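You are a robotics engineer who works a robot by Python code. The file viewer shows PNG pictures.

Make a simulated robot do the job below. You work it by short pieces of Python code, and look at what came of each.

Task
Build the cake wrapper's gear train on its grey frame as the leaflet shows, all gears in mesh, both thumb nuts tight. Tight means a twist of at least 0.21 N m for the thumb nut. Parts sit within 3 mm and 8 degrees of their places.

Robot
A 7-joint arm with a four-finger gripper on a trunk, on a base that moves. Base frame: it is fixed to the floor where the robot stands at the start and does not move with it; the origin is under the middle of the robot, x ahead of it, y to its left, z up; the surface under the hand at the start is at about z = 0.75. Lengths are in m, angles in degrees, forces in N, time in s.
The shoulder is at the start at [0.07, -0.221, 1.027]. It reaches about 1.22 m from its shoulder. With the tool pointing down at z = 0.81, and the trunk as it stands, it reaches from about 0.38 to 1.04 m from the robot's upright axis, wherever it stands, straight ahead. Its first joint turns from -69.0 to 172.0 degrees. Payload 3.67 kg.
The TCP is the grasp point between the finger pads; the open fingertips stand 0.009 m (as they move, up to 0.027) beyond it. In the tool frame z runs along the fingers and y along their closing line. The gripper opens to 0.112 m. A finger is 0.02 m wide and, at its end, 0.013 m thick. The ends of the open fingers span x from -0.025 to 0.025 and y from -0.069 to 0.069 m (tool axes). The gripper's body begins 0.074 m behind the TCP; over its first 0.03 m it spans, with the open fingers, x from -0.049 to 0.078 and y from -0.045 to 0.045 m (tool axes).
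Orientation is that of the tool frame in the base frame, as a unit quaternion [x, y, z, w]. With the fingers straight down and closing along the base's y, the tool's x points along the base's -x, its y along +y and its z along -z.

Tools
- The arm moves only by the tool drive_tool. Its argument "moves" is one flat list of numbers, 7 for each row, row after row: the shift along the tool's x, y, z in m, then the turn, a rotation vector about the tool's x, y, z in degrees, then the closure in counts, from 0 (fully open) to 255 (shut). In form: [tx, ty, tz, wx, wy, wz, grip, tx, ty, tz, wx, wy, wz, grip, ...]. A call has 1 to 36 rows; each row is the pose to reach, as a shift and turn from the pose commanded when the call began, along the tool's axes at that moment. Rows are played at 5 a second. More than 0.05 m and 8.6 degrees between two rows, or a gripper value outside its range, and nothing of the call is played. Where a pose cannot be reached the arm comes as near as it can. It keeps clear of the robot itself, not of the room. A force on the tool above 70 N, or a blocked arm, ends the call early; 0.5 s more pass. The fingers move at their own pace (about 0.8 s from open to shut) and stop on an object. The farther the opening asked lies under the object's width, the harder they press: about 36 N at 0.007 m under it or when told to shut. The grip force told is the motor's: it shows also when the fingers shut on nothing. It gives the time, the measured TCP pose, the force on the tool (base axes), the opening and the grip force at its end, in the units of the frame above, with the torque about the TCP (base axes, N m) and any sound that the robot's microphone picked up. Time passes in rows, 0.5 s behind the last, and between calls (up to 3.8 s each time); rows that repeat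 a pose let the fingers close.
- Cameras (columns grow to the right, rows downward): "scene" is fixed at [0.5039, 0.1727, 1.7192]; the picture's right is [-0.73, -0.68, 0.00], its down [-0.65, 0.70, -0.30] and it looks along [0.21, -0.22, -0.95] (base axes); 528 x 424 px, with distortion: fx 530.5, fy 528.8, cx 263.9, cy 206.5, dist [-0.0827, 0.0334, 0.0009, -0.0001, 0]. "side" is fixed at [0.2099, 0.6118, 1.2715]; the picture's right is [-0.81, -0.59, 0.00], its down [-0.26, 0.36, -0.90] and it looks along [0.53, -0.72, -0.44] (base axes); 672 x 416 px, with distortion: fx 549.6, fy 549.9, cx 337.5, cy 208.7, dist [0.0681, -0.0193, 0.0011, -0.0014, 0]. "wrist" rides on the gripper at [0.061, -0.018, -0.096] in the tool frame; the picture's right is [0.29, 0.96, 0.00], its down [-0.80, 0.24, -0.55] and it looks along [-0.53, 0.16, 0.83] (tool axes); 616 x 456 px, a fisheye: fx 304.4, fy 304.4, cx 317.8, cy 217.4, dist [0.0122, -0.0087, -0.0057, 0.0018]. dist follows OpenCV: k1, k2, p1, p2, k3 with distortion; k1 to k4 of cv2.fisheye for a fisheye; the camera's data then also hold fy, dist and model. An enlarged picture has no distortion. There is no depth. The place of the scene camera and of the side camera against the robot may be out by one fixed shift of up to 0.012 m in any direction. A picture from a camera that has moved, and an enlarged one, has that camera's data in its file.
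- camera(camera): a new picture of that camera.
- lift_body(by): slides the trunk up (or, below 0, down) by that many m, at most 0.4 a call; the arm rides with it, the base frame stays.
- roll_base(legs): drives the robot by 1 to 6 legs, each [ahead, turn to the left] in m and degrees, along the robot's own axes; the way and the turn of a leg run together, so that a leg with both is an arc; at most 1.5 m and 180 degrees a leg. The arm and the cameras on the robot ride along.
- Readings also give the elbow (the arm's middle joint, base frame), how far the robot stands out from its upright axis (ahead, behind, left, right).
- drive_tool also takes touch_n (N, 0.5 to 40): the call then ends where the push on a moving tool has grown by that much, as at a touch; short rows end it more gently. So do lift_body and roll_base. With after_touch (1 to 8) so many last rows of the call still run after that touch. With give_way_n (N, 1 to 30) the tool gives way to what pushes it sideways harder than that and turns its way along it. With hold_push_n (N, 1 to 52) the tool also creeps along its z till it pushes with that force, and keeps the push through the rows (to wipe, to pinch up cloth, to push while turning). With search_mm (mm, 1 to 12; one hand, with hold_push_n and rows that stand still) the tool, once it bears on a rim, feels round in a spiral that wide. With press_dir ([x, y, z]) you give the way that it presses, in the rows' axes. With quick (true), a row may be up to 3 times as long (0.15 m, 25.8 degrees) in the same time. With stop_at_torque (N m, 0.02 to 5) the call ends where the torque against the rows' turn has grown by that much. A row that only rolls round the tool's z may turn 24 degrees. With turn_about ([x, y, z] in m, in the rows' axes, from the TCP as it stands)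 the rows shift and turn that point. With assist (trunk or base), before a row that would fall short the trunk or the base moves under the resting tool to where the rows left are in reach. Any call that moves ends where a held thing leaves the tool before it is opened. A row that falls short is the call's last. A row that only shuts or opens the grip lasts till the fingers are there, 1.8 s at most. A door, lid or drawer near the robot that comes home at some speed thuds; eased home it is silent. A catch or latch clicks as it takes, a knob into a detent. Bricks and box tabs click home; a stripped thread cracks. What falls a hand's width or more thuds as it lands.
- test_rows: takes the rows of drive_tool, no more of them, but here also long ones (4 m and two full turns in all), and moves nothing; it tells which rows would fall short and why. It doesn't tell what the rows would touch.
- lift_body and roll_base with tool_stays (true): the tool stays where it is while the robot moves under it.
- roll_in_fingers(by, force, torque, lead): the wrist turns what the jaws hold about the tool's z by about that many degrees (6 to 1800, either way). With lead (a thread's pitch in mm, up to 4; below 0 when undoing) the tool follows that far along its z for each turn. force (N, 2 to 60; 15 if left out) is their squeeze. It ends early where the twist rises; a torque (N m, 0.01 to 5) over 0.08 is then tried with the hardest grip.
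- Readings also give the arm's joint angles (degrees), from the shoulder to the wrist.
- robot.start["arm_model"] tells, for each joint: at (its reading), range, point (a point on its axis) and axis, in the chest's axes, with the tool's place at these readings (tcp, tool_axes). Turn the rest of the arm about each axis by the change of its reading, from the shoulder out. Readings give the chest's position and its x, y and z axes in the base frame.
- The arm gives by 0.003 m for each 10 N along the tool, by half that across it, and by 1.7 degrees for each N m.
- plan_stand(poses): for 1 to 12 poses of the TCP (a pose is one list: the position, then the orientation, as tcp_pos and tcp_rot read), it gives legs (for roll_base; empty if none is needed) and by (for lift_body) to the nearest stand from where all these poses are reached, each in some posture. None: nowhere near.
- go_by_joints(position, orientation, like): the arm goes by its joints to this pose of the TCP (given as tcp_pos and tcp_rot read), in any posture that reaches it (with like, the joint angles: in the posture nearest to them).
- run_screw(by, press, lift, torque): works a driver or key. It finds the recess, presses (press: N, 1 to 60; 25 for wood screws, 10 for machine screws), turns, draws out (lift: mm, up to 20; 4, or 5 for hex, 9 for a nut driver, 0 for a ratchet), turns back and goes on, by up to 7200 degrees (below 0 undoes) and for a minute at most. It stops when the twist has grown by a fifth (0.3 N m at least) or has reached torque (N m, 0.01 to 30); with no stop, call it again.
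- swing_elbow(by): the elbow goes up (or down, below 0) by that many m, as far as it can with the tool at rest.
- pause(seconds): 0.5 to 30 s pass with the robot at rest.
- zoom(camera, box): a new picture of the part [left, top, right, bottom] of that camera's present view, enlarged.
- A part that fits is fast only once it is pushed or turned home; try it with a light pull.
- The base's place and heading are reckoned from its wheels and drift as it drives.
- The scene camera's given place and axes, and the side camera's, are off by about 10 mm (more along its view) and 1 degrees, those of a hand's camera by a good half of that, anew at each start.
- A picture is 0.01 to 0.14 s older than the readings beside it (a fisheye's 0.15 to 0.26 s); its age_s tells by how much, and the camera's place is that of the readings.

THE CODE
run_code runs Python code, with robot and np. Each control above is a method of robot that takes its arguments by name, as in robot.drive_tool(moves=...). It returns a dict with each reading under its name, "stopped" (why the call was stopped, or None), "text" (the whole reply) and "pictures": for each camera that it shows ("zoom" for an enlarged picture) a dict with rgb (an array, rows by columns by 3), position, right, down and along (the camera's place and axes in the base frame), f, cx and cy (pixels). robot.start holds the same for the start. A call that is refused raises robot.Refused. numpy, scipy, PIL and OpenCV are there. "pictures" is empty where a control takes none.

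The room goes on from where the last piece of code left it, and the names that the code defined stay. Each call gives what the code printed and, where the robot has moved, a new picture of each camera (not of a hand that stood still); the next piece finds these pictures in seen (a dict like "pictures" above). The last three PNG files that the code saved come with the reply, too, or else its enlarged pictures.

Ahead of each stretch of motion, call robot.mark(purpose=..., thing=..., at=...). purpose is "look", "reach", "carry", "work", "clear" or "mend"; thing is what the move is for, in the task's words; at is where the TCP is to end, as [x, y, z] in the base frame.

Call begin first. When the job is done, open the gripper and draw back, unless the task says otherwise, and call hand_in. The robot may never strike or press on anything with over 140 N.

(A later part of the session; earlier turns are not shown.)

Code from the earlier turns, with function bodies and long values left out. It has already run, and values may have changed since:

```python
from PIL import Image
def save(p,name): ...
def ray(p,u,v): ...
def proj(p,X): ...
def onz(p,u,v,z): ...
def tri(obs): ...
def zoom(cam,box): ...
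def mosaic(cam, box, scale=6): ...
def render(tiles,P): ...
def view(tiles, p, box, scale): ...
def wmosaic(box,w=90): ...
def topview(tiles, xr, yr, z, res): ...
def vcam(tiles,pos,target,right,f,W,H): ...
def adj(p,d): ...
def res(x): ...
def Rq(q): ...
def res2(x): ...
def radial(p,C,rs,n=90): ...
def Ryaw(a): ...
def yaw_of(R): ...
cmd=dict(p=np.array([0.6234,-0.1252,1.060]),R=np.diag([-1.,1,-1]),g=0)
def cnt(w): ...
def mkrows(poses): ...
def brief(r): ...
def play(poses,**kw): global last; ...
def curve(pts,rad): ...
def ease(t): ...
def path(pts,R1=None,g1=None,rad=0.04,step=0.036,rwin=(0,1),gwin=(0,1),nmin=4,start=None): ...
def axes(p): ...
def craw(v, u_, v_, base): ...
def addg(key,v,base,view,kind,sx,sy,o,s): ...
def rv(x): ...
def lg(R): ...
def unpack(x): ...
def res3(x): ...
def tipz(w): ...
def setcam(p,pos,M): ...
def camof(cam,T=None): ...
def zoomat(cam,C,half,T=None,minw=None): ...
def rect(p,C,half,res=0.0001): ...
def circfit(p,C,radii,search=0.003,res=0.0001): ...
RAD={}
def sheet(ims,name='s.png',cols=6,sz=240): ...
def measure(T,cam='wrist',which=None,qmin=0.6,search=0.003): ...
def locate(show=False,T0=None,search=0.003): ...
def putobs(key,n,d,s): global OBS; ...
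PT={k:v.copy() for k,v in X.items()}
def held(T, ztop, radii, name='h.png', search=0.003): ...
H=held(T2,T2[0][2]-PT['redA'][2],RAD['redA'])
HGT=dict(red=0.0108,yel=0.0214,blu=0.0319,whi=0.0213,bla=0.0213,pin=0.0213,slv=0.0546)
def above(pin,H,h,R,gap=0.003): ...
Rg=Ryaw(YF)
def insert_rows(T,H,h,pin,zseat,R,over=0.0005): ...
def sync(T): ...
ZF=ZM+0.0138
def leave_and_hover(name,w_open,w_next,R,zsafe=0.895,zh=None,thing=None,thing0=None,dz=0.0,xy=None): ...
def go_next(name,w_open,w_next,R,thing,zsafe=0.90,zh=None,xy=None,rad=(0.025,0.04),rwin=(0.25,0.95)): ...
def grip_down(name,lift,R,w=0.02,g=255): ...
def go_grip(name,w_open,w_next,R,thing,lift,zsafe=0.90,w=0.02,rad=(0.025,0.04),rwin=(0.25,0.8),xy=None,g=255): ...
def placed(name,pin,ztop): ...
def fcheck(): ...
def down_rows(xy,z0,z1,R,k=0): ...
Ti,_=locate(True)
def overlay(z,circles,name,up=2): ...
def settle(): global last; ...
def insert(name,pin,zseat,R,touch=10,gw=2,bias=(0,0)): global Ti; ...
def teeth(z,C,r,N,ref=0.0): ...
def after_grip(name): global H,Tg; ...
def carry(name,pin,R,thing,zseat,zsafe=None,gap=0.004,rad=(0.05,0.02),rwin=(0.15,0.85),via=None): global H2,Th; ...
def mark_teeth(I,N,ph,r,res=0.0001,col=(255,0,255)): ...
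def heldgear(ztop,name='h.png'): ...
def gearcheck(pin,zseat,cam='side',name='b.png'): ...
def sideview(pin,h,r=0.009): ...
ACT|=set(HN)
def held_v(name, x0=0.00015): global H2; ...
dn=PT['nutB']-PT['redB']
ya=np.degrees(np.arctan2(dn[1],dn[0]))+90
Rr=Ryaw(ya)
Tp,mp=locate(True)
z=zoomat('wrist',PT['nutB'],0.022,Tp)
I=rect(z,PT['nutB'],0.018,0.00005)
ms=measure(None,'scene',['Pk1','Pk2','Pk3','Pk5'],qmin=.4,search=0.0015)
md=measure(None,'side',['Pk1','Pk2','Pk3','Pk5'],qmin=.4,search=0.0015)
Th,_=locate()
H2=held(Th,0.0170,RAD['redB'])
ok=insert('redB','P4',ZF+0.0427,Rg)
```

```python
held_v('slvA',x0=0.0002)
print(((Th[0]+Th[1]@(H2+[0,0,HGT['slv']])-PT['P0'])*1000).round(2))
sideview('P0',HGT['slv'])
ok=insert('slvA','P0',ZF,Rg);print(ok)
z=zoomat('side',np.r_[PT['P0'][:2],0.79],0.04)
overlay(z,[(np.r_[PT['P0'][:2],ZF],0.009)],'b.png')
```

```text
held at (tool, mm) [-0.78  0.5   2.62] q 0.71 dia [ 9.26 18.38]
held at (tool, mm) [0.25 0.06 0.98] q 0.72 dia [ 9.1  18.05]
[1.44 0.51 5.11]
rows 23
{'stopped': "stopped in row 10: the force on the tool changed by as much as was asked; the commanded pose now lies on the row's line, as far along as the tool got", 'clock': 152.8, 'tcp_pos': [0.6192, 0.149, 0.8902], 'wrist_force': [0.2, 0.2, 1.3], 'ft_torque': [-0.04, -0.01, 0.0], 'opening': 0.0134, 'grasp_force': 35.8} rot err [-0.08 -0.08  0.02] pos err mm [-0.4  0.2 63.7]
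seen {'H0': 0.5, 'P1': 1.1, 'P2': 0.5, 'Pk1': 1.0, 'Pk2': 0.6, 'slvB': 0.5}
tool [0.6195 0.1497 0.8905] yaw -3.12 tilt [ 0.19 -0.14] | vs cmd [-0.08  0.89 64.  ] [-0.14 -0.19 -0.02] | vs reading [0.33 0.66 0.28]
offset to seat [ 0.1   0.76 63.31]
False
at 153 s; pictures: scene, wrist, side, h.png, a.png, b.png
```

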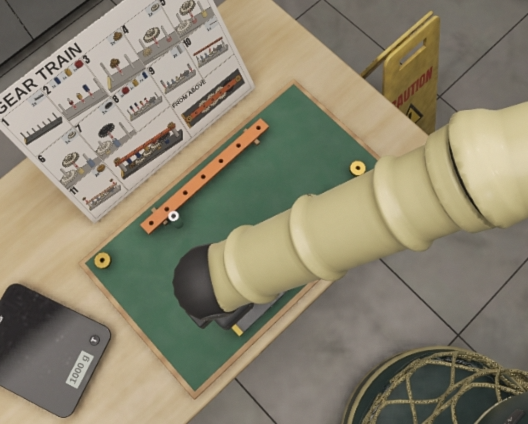

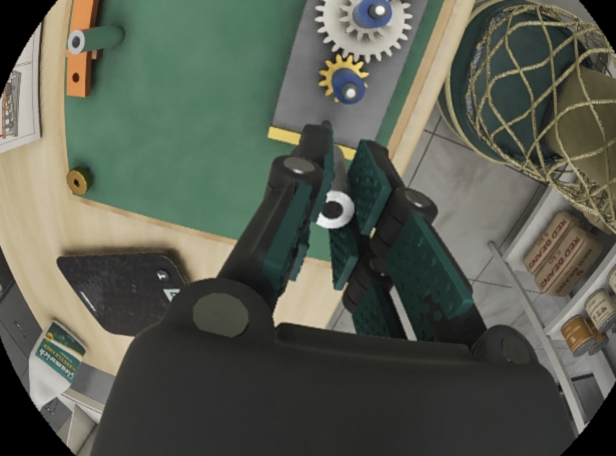

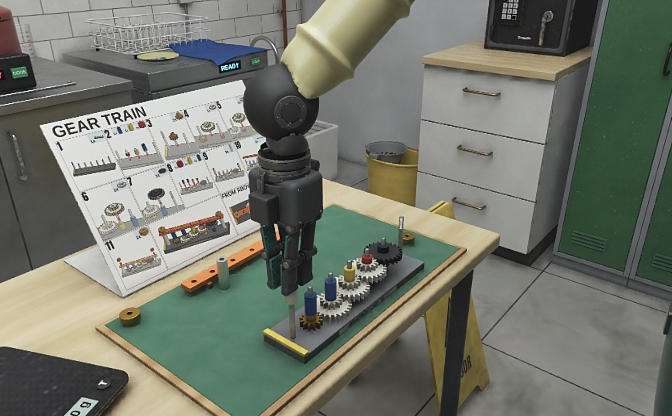

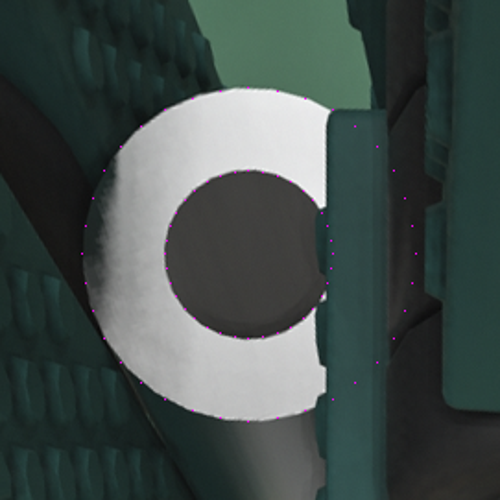

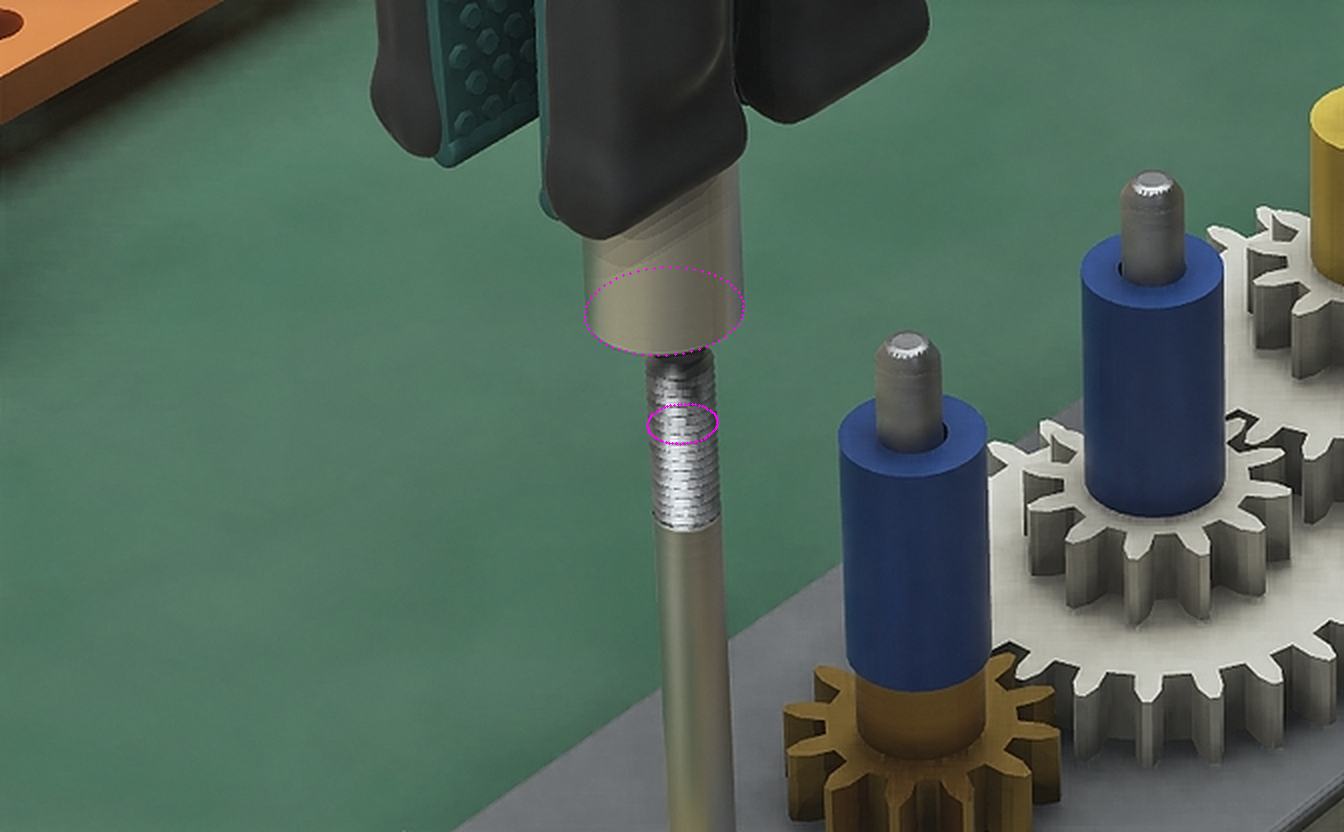

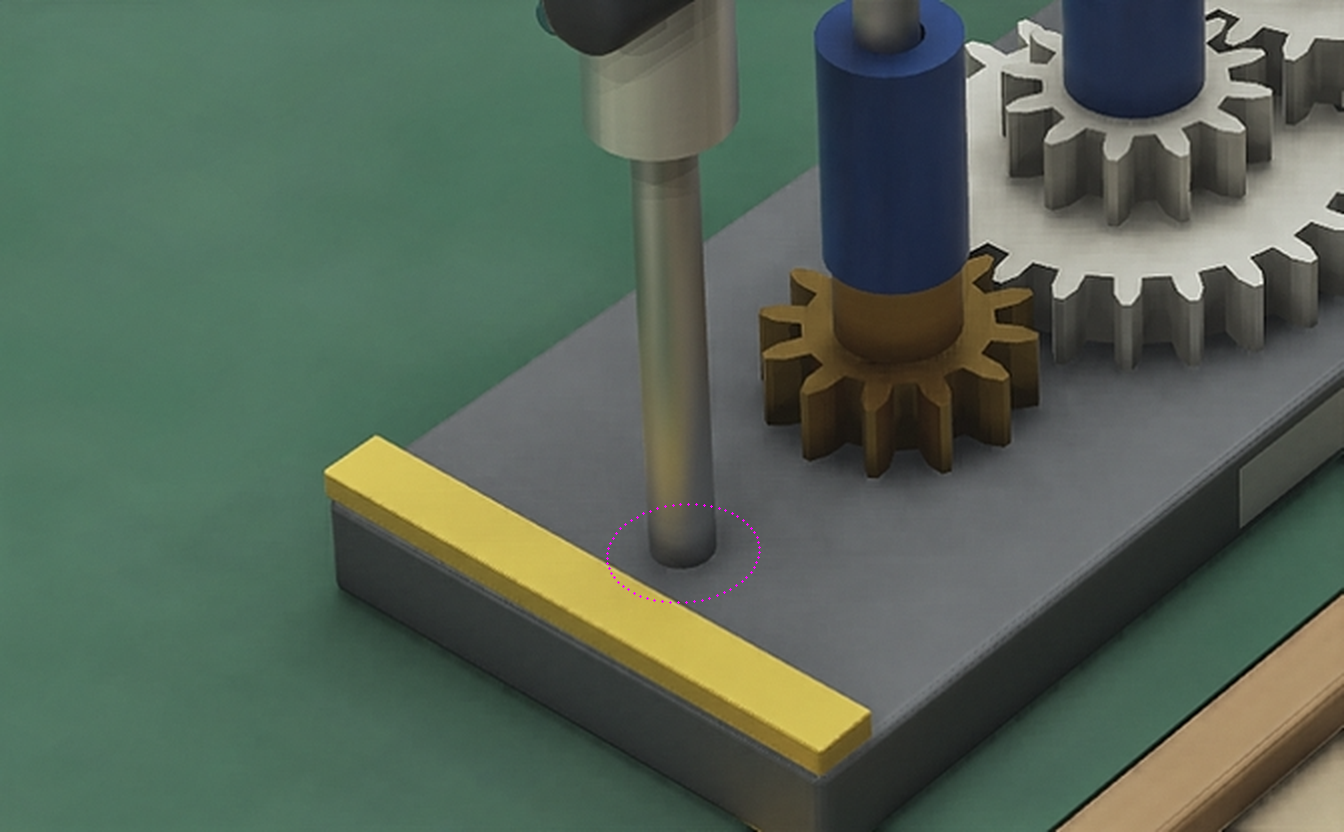

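```python
H3=held(Ti,H2[2],RAD['slvA'])
B=Ti[0]+Ti[1]@(H3+[0,0,HGT['slv']]);print(B,(B-PT['P0'])*1000)
z=zoomat('side',np.r_[PT['P0'][:2],0.835],0.01)
overlay(z,[(B,0.009),(np.r_[PT['P0'][:2],0.825],0.004)],'a.png')
z=zoomat('wrist',np.r_[PT['P0'][:2],0.81],0.035,Ti)
overlay(z,[(B,0.009),(np.r_[PT['P0'][:2],ZF],0.004),(np.r_[PT['P0'][:2],0.80],0.004)],'b.png')
```

```text
held at (tool, mm) [0.23 0.06 0.98] q 0.72 dia [ 9.11 18.06]
[0.6196 0.1493 0.8349] [  0.103    0.7829 -21.9087]
at 153 s; pictures: h.png, a.png, b.png
```

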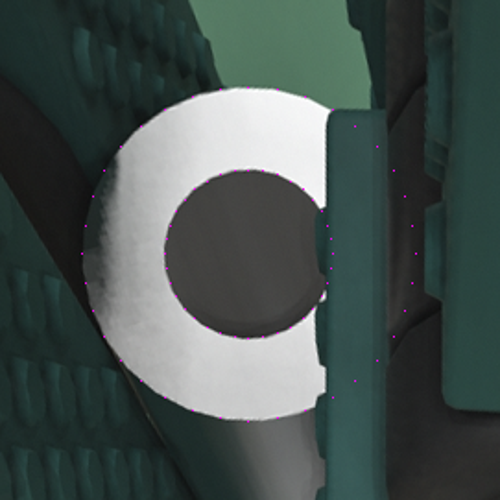

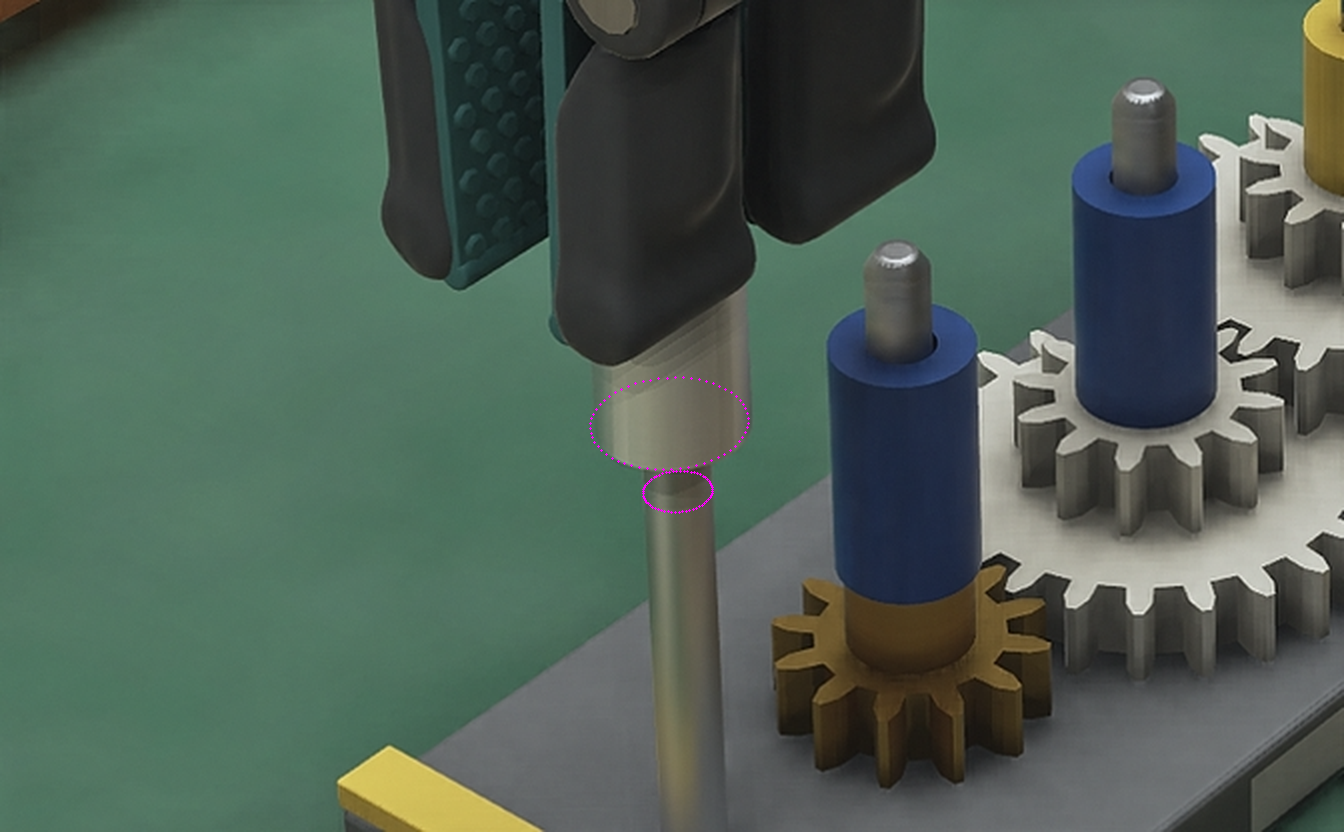

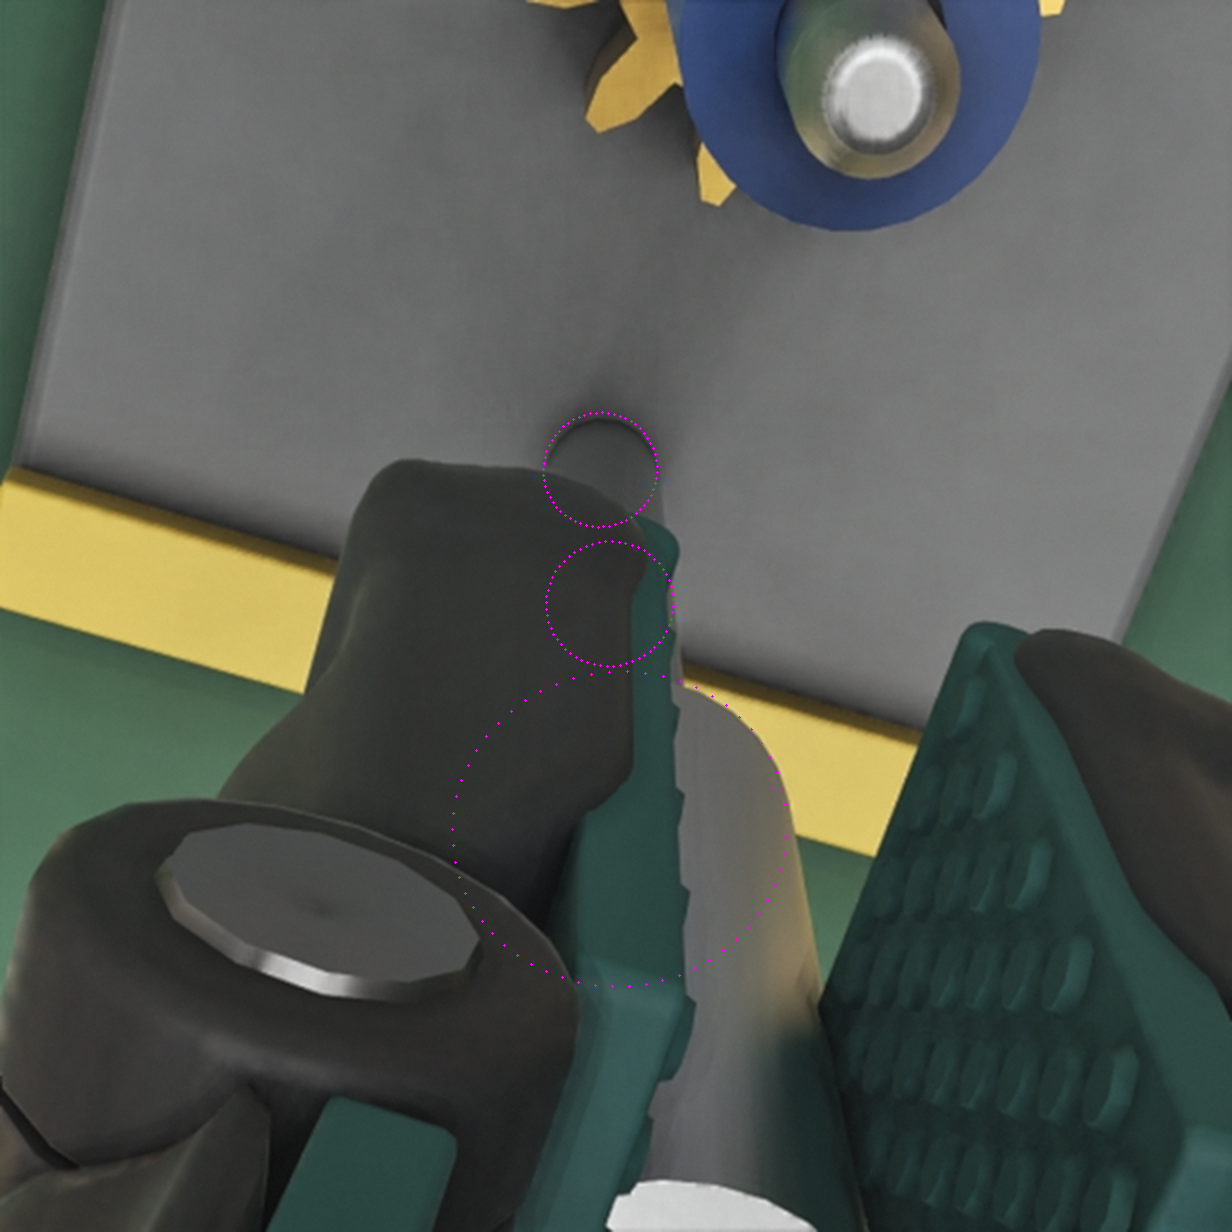

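```python
xy=cmd['p'][:2]+[-0.0001,-0.0007];z0=cmd['p'][2]
ps=[(np.r_[xy,z0],Rg,255)]+down_rows(xy,z0,z0-0.0633-0.0007,Rg)
r=play(ps,touch_n=10,give_way_n=2)
Ti,_=locate();sync(Ti)
print('offset to seat',((Ti[0]+Ti[1]@(H2+[0,0,HGT['slv']])-np.r_[PT['P0'][:2],ZF])*1000).round(2))
z=zoomat('side',np.r_[PT['P0'][:2],0.79],0.04)
overlay(z,[(np.r_[PT['P0'][:2],ZF],0.009)],'b.png')
```

```text
{'stopped': "stopped in row 4: the force on the tool changed by as much as was asked; the commanded pose now lies on the row's line, as far along as the tool got", 'clock': 154.1, 'tcp_pos': [0.6192, 0.1488, 0.8902], 'wrist_force': [0.6, 0.6, 0.9], 'ft_torque': [-0.02, 0.01, -0.02], 'opening': 0.0134, 'grasp_force': 35.9} rot err [-0.08 -0.08  0.02] pos err mm [-0.2 -0.2 63.7]
seen {'H0': 0.4, 'P1': 1.1, 'P2': 0.6, 'Pk1': 1.0, 'Pk2': 0.6, 'slvB': 0.4}
tool [0.6195 0.1496 0.8905] yaw -3.12 tilt [ 0.2  -0.13] | vs cmd [ 0.11  0.61 64.02] [-0.13 -0.2  -0.02] | vs reading [0.34 0.77 0.31]
offset to seat [ 0.12  0.68 63.33]
at 154 s; pictures: scene, wrist, side, b.png
```

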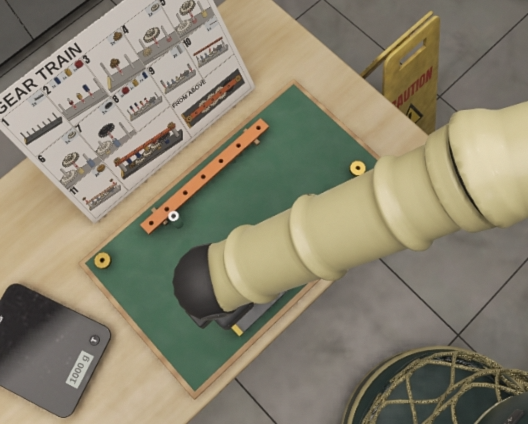

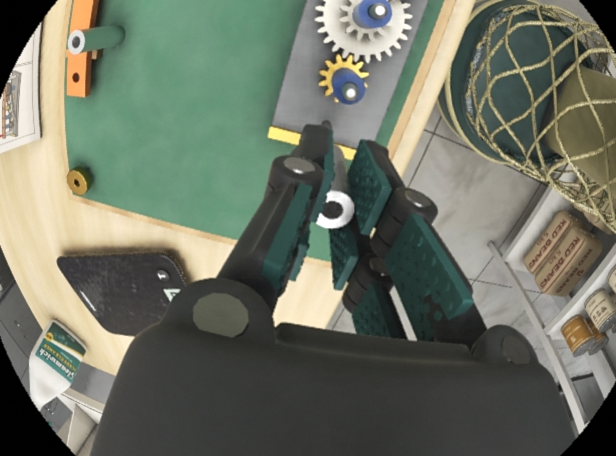

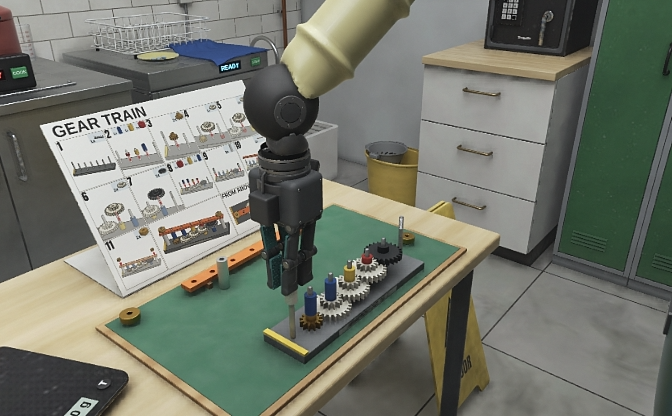

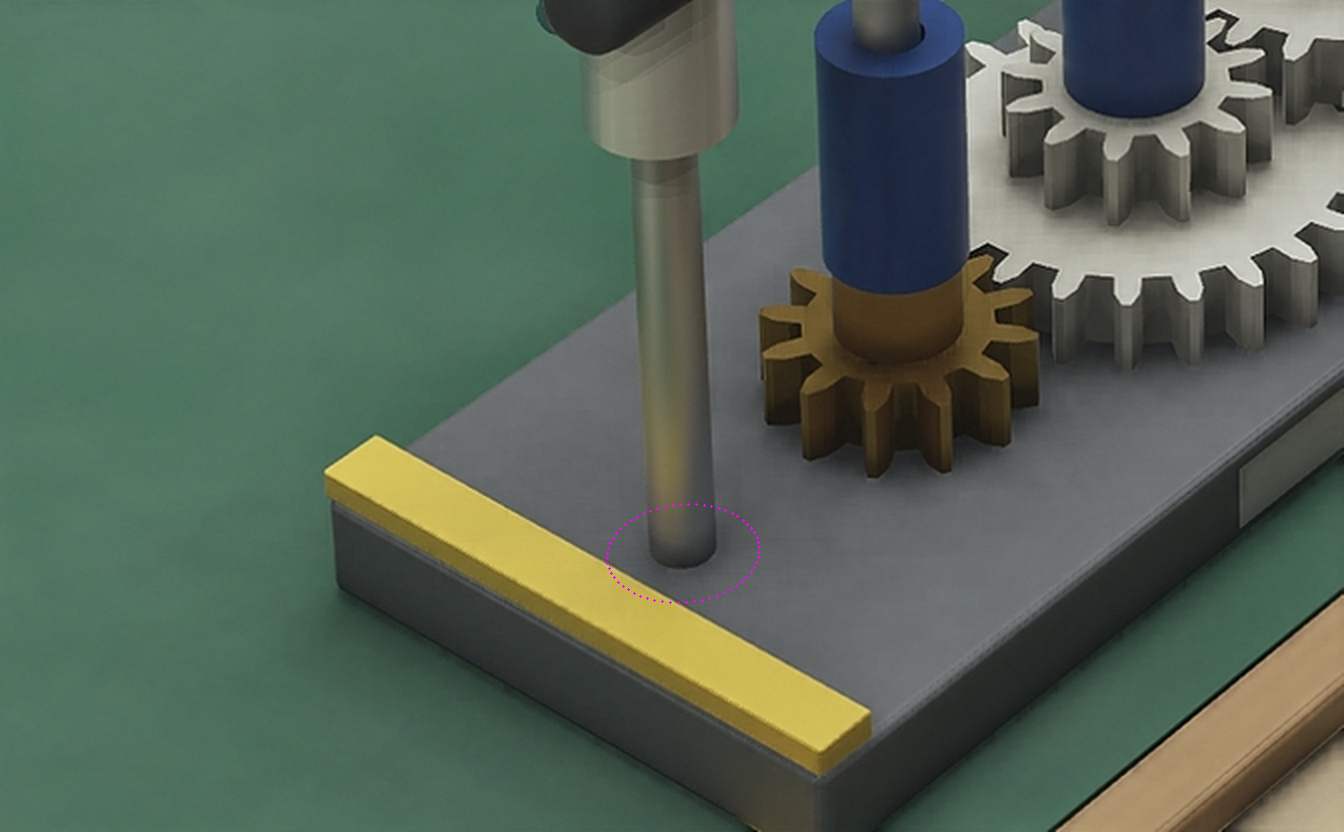

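```python
robot.mark(purpose='mend',thing='grey sleeve',at=[*PT['P0'][:2],ZF+HGT['slv']+H2[2]])
p=cmd['p'].copy()
play([(p+[0,0,0.002],Rg,255),(p+[-0.0001,-0.0007,0.002],Rg,255)])
settle()
Th,_=locate();sync(Th)
print('offset to seat',((Th[0]+Th[1]@(H2+[0,0,HGT['slv']])-np.r_[PT['P0'][:2],ZF])*1000).round(2))
```

```text
{'stopped': None, 'clock': 154.6, 'tcp_pos': [0.6189, 0.1487, 0.8914], 'wrist_force': [1.0, 1.2, -1.2], 'ft_torque': [0.02, -0.07, 0.0], 'opening': 0.0134, 'grasp_force': 35.6} rot err [-0.08 -0.08  0.02] pos err mm [-0.5 -0.2 -1.1]
seen {'H0': 0.3, 'P1': 0.9, 'P2': 0.6, 'Pk1': 0.8, 'Pk2': 0.6, 'slvB': 0.2}
tool [0.6189 0.1486 0.8924] yaw -3.12 tilt [ 0.18 -0.12] | vs cmd [-0.56 -0.29 -0.14] [-0.12 -0.18 -0.02] | vs reading [-0.12 -0.12  1.07]
offset to seat [-0.55 -0.3  65.19]
at 155 s; pictures: scene, wrist, side, 986_zoom.png, 987_zoom.png, 988_zoom.png
```

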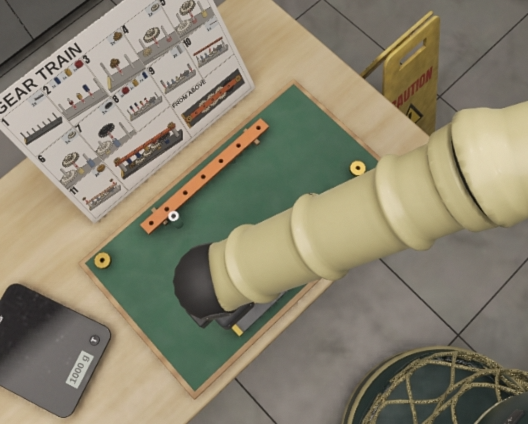

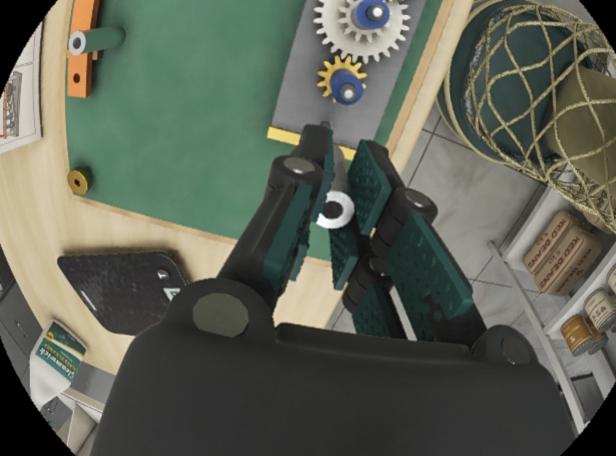

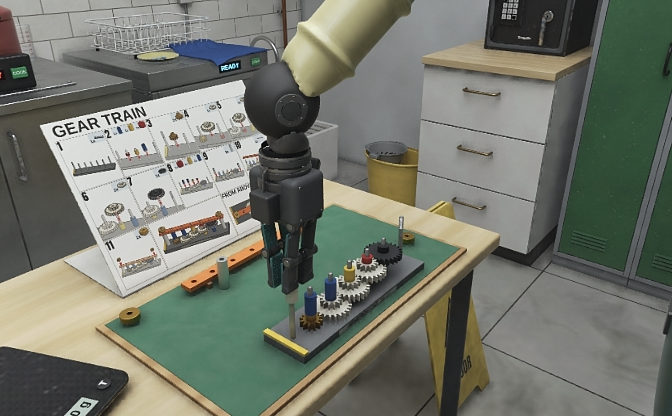

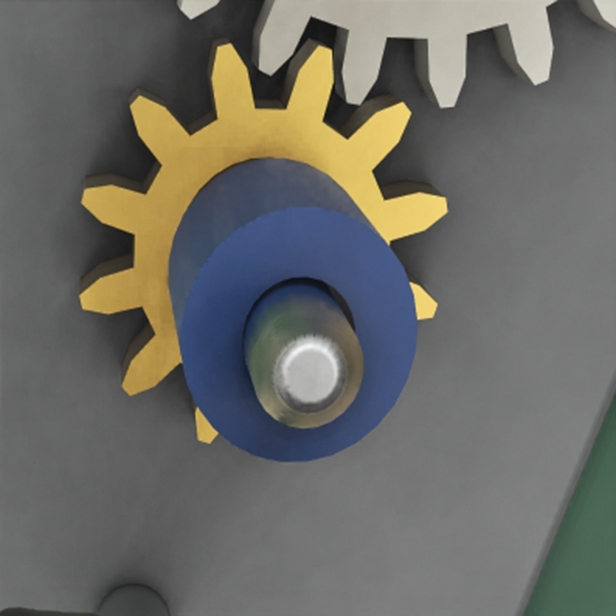

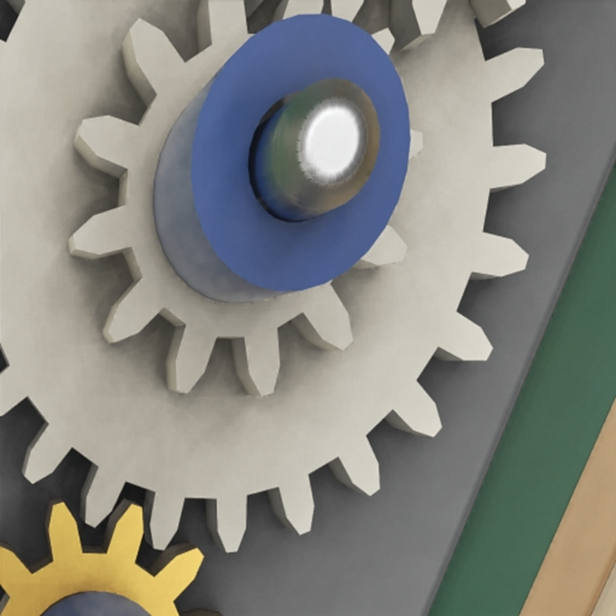

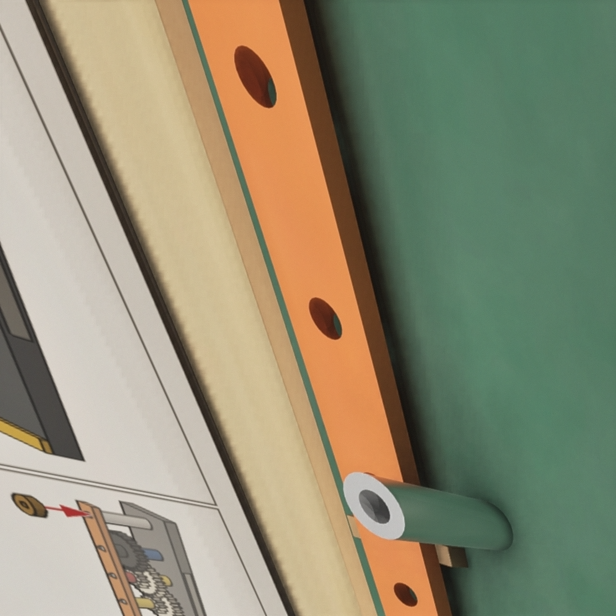

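```python
robot.mark(purpose='carry',thing='grey sleeve',at=[*PT['P0'][:2],ZF+HGT['slv']+H2[2]])
xy=cmd['p'][:2]+[0.0002,0.0001];z0=cmd['p'][2]
ps=down_rows(xy,z0,z0-0.0652-0.0007,Rg)
r=play(ps,touch_n=10,give_way_n=2)
Ti,_=locate();sync(Ti)
print('offset to seat',((Ti[0]+Ti[1]@(H2+[0,0,HGT['slv']])-np.r_[PT['P0'][:2],ZF])*1000).round(2))
z=zoomat('side',np.r_[PT['P0'][:2],0.79],0.04)
overlay(z,[(np.r_[PT['P0'][:2],ZF],0.009)],'b.png')
```

```text
{'stopped': "stopped in row 3: the force on the tool changed by as much as was asked; the commanded pose now lies on the row's line, as far along as the tool got", 'clock': 156.1, 'tcp_pos': [0.6184, 0.1468, 0.8908], 'wrist_force': [-0.1, -0.3, 1.6], 'ft_torque': [0.02, -0.03, 0.01], 'opening': 0.0134, 'grasp_force': 35.6} rot err [-0.08 -0.08  0.02] pos err mm [-0.7 -1.9 64.3]
seen {'H0': 0.3, 'P1': 1.2, 'P2': 0.6, 'Pk1': 0.9, 'Pk2': 0.7, 'slvB': 0.4}
tool [0.6189 0.1485 0.8904] yaw -3.11 tilt [ 0.12 -0.1 ] | vs cmd [-0.14 -0.2  63.88] [-0.1  -0.12 -0.01] | vs reading [ 0.54  1.68 -0.45]
offset to seat [-0.55 -0.38 63.17]
at 156 s; pictures: scene, wrist, side, b.png
```

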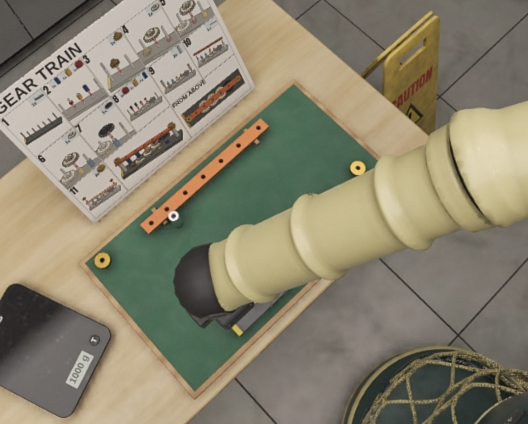

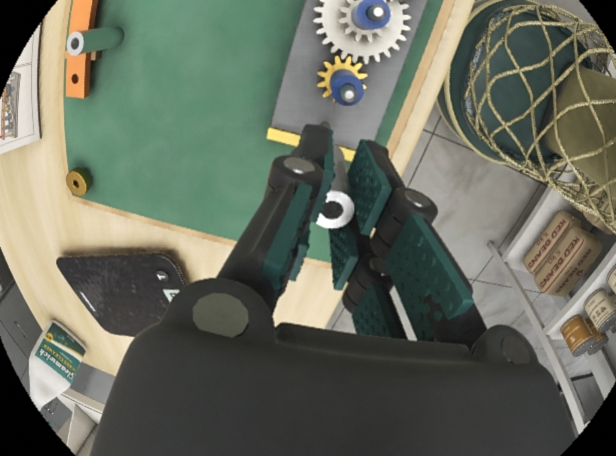

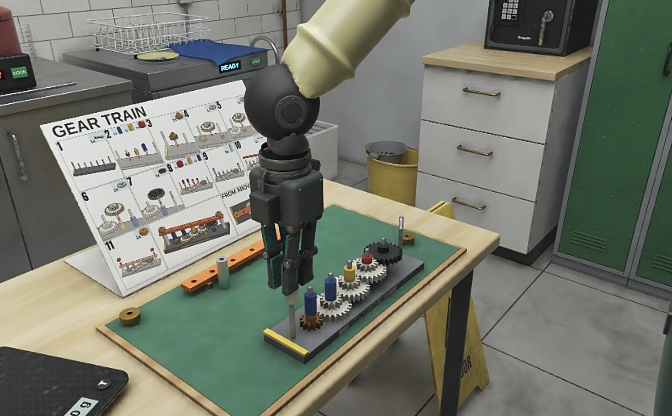

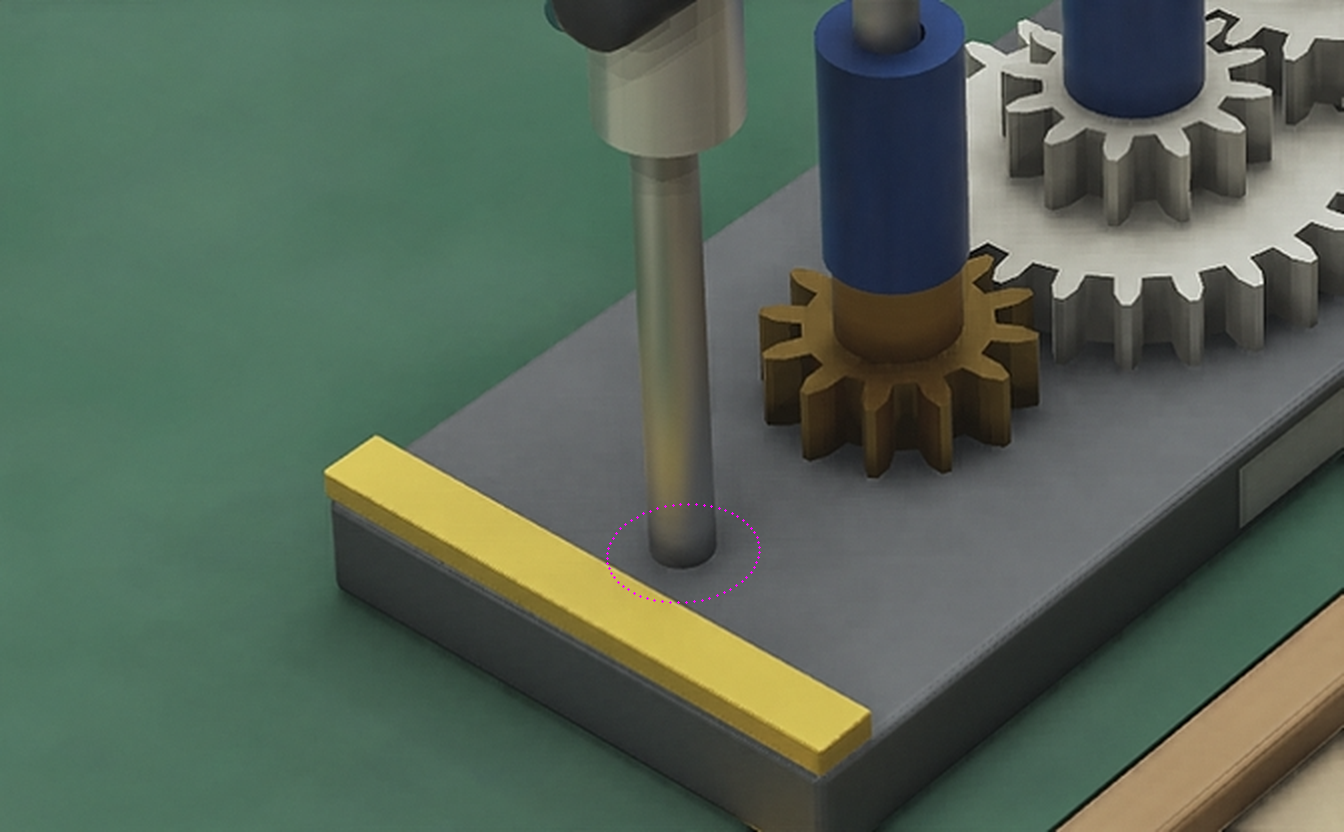

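```python
robot.mark(purpose='work',thing='grey sleeve',at=[*PT['P0'][:2],ZF+HGT['slv']+H2[2]])
r=play([(cmd['p'].copy(),Rg,255)]*3,hold_push_n=4,search_mm=1.5);print(r['text'])
Ti,_=locate();sync(Ti)
print('offset to seat',((Ti[0]+Ti[1]@(H2+[0,0,HGT['slv']])-np.r_[PT['P0'][:2],ZF])*1000).round(2))
z=zoomat('side',np.r_[PT['P0'][:2],0.79],0.04)
overlay(z,[(np.r_[PT['P0'][:2],ZF],0.009)],'b.png')
```

```text
{'stopped': None, 'clock': 165.0, 'tcp_pos': [0.6206, 0.1474, 0.8397], 'wrist_force': [0.4, 0.7, -0.6], 'ft_torque': [-0.01, 0.03, -0.01], 'opening': 0.0134, 'grasp_force': 35.7} rot err [ 0.31 -0.49  0.02] pos err mm [  1.7  -1.1 -50.7]
clock: 165.0
tcp_pos: [0.6206, 0.1474, 0.8397]
tcp_rot: [-0.688, 0.726, -0.001, 0.005]
wrist_force: [0.4, 0.7, -0.6]
mean force: [0.05, 0.35, 0.14]
ft_torque: [-0.01, 0.03, -0.01]
opening: 0.0134
grasp_force: 35.7
joint angles: [140.9, -8.5, 37.4, 106.0, -27.1, -40.0, -30.9]
elbow: [0.4139, -0.1214, 1.4055]
joints allow a turn about the tool's z of: [30.0, -170.0]
the tool went since the first touch: [0.0009, -0.0002, -0.0503]
trunk travel left (down, up): [-0.475, 0.365]
robot x, y, heading: [0.0006, -0.0003, 0.1]
stands out: [0.685, 0.28, 0.3, 0.3]
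chest position: [0.0007, 0.0011, 1.0284]
chest axes: [[1.0, 0.0, -0.0001], [0.0, 1.0, 0.0001], [0.0001, -0.0001, 1.0]]
seen {'H0': 0.1, 'P0': 0.6, 'P1': 1.3, 'P2': 0.6, 'Pk1': 0.7, 'Pk2': 0.4, 'slvB': 0.1}
tool [0.6197 0.1482 0.8403] yaw -3.08 tilt [0.57 0.29] | vs cmd [  0.71  -0.3  -50.09] [ 0.29 -0.57  0.01] | vs reading [-0.95  0.78  0.57]
offset to seat [ 0.59 -0.3  13.09]
at 165 s; pictures: scene, wrist, side, b.png
```

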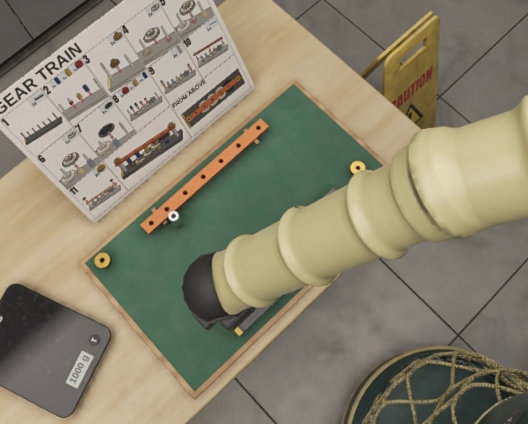

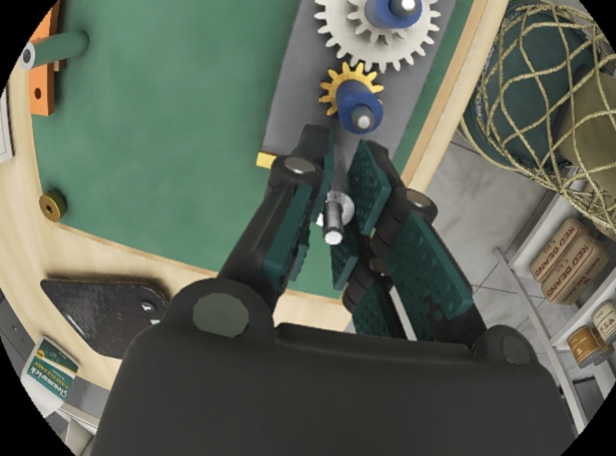

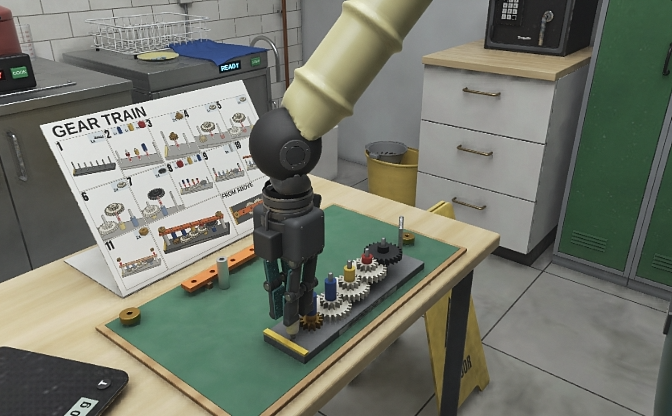

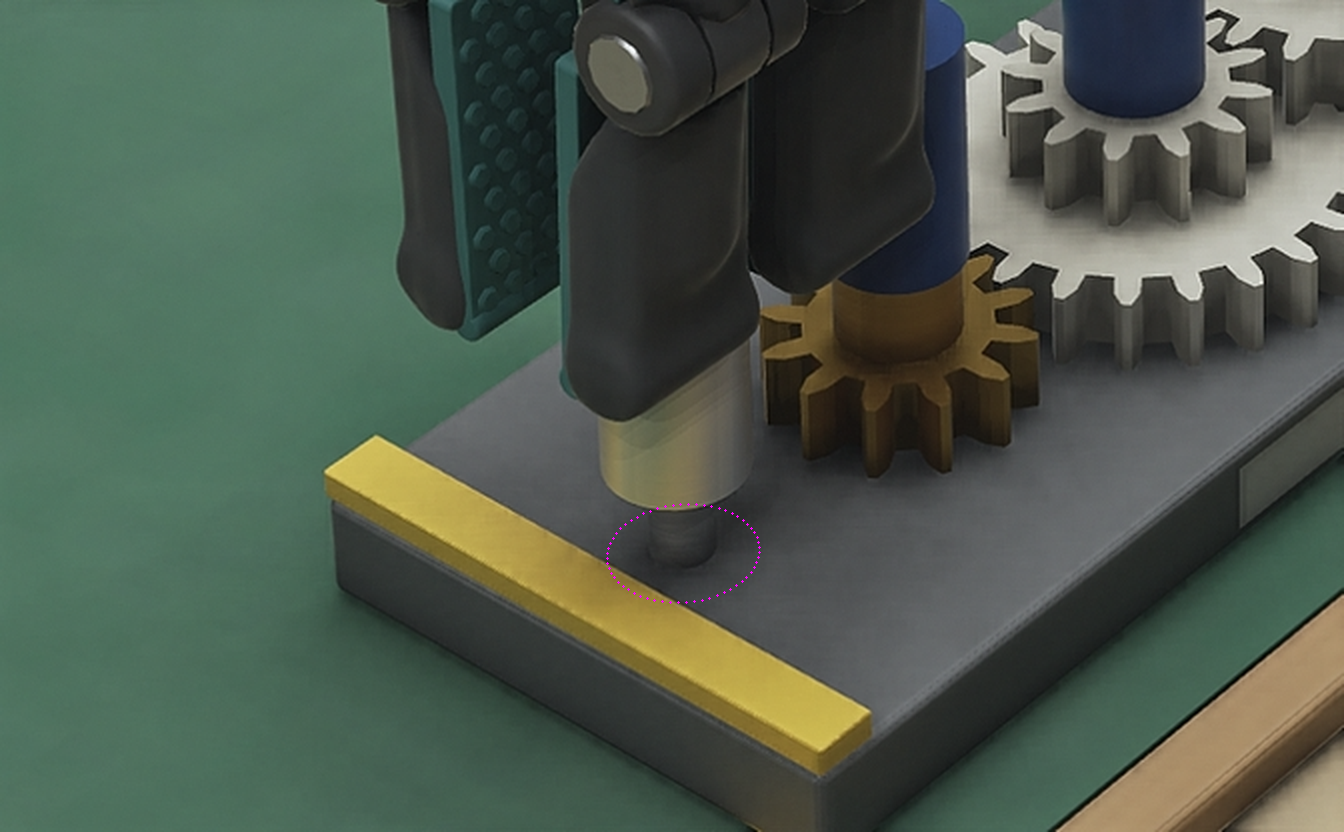

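```python
robot.mark(purpose='carry',thing='grey sleeve',at=[*PT['P0'][:2],ZF+HGT['slv']+H2[2]])
z0=cmd['p'][2]
r=play(down_rows(cmd['p'][:2]+[-0.0002,0.0001],z0,z0-0.0131-0.0007,Rg),touch_n=10,give_way_n=2)
Ti,_=locate();sync(Ti)
off=(Ti[0]+Ti[1]@(H2+[0,0,HGT['slv']])-np.r_[PT['P0'][:2],ZF])*1000;print('offset to seat',off.round(2))
assert abs(off[2])<1.6
go_grip('slvB',0.026,0.030,Rg,'grey sleeve',0.033,zsafe=0.915,rad=(0.022,0.04))
after_grip('slvB')
assert 0.012<last['opening']<0.017
z=zoomat('side',np.r_[PT['P0'][:2],0.80],0.05)
overlay(z,[(np.r_[PT['P0'][:2],ZF],0.009)],'b.png')
carry('slvB','P6',Rg,'grey sleeve',ZF,zsafe=PT['P6'][2]+H[2]+HGT['slv']+0.022,rad=(0.07,0.018))
held_v('slvB',x0=0.0002)
print(((Th[0]+Th[1]@(H2+[0,0,HGT['slv']])-PT['P6'])*1000).round(2))
sideview('P6',HGT['slv'])
```

```text
{'stopped': None, 'clock': 166.5, 'tcp_pos': [0.6203, 0.1471, 0.8277], 'wrist_force': [0.6, 0.2, 5.6], 'ft_torque': [-0.05, 0.04, -0.02], 'opening': 0.0134, 'grasp_force': 36.0} rot err [ 0.32 -0.33  0.02] pos err mm [ 0.8 -1.2  1.2]
seen {'H0': 0.2, 'P0': 0.7, 'P1': 1.5, 'Pk1': 0.4, 'Pk2': 0.2, 'slvB': 0.0}
tool [0.6193 0.1484 0.8277] yaw -3.09 tilt [0.51 0.32] | vs cmd [-0.12  0.14  1.19] [ 0.32 -0.51  0.01] | vs reading [-0.97  1.32 -0.05]
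offset to seat [ 0.22 -0.03  0.48]
19
{'stopped': None, 'clock': 171.4, 'tcp_pos': [0.8081, 0.101, 0.8149], 'wrist_force': [0.6, 0.8, 0.9], 'ft_torque': [0.0, 0.0, 0.01], 'opening': 0.0137, 'grasp_force': 35.8} rot err [ 0.32 -0.33 -0.06] pos err mm [-0.6 -0.7 -2.5]
seen {'H1': 0.2, 'H2': 0.2}
tool [0.8083 0.1016 0.8159] yaw -3.12 tilt [0.34 0.32] | vs cmd [-0.4  -0.12 -1.51] [ 0.32 -0.34 -0.03] | vs reading [0.22 0.59 0.96]
top at tool z 0.0032364011412355786
{'stopped': None, 'clock': 175.5, 'tcp_pos': [0.6048, -0.1273, 0.9164], 'wrist_force': [-0.7, 0.8, 0.2], 'ft_torque': [0.0, -0.01, -0.01], 'opening': 0.0137, 'grasp_force': 35.6} rot err [ 0.32 -0.33 -0.06] pos err mm [-0.2 -0.9 -2.3]
seen {'H0': 0.4, 'H1': 0.6, 'H2': 0.5, 'H3': 0.1, 'H4': 0.6, 'H5': 0.1, 'H6': 0.3}
tool [ 0.6054 -0.1265  0.9169] yaw -3.10 tilt [0.37 0.31] | vs cmd [ 0.42 -0.11 -1.77] [ 0.31 -0.37 -0.  ] | vs reading [0.39 0.81 0.41]
held at (tool, mm) [0.16 0.25 3.24] q 0.74 dia [ 9.1  18.07]
offset to pin [0.84 0.04 2.23]
held at (tool, mm) [0.17 0.25 3.24] q 0.75 dia [ 9.1  18.07]
held at (tool, mm) [0.21 0.23 3.18] q 0.75 dia [ 9.09 18.03]
[ 0.86 -0.01  2.29]
at 176 s; pictures: scene, wrist, side, b.png, h.png, a.png
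```

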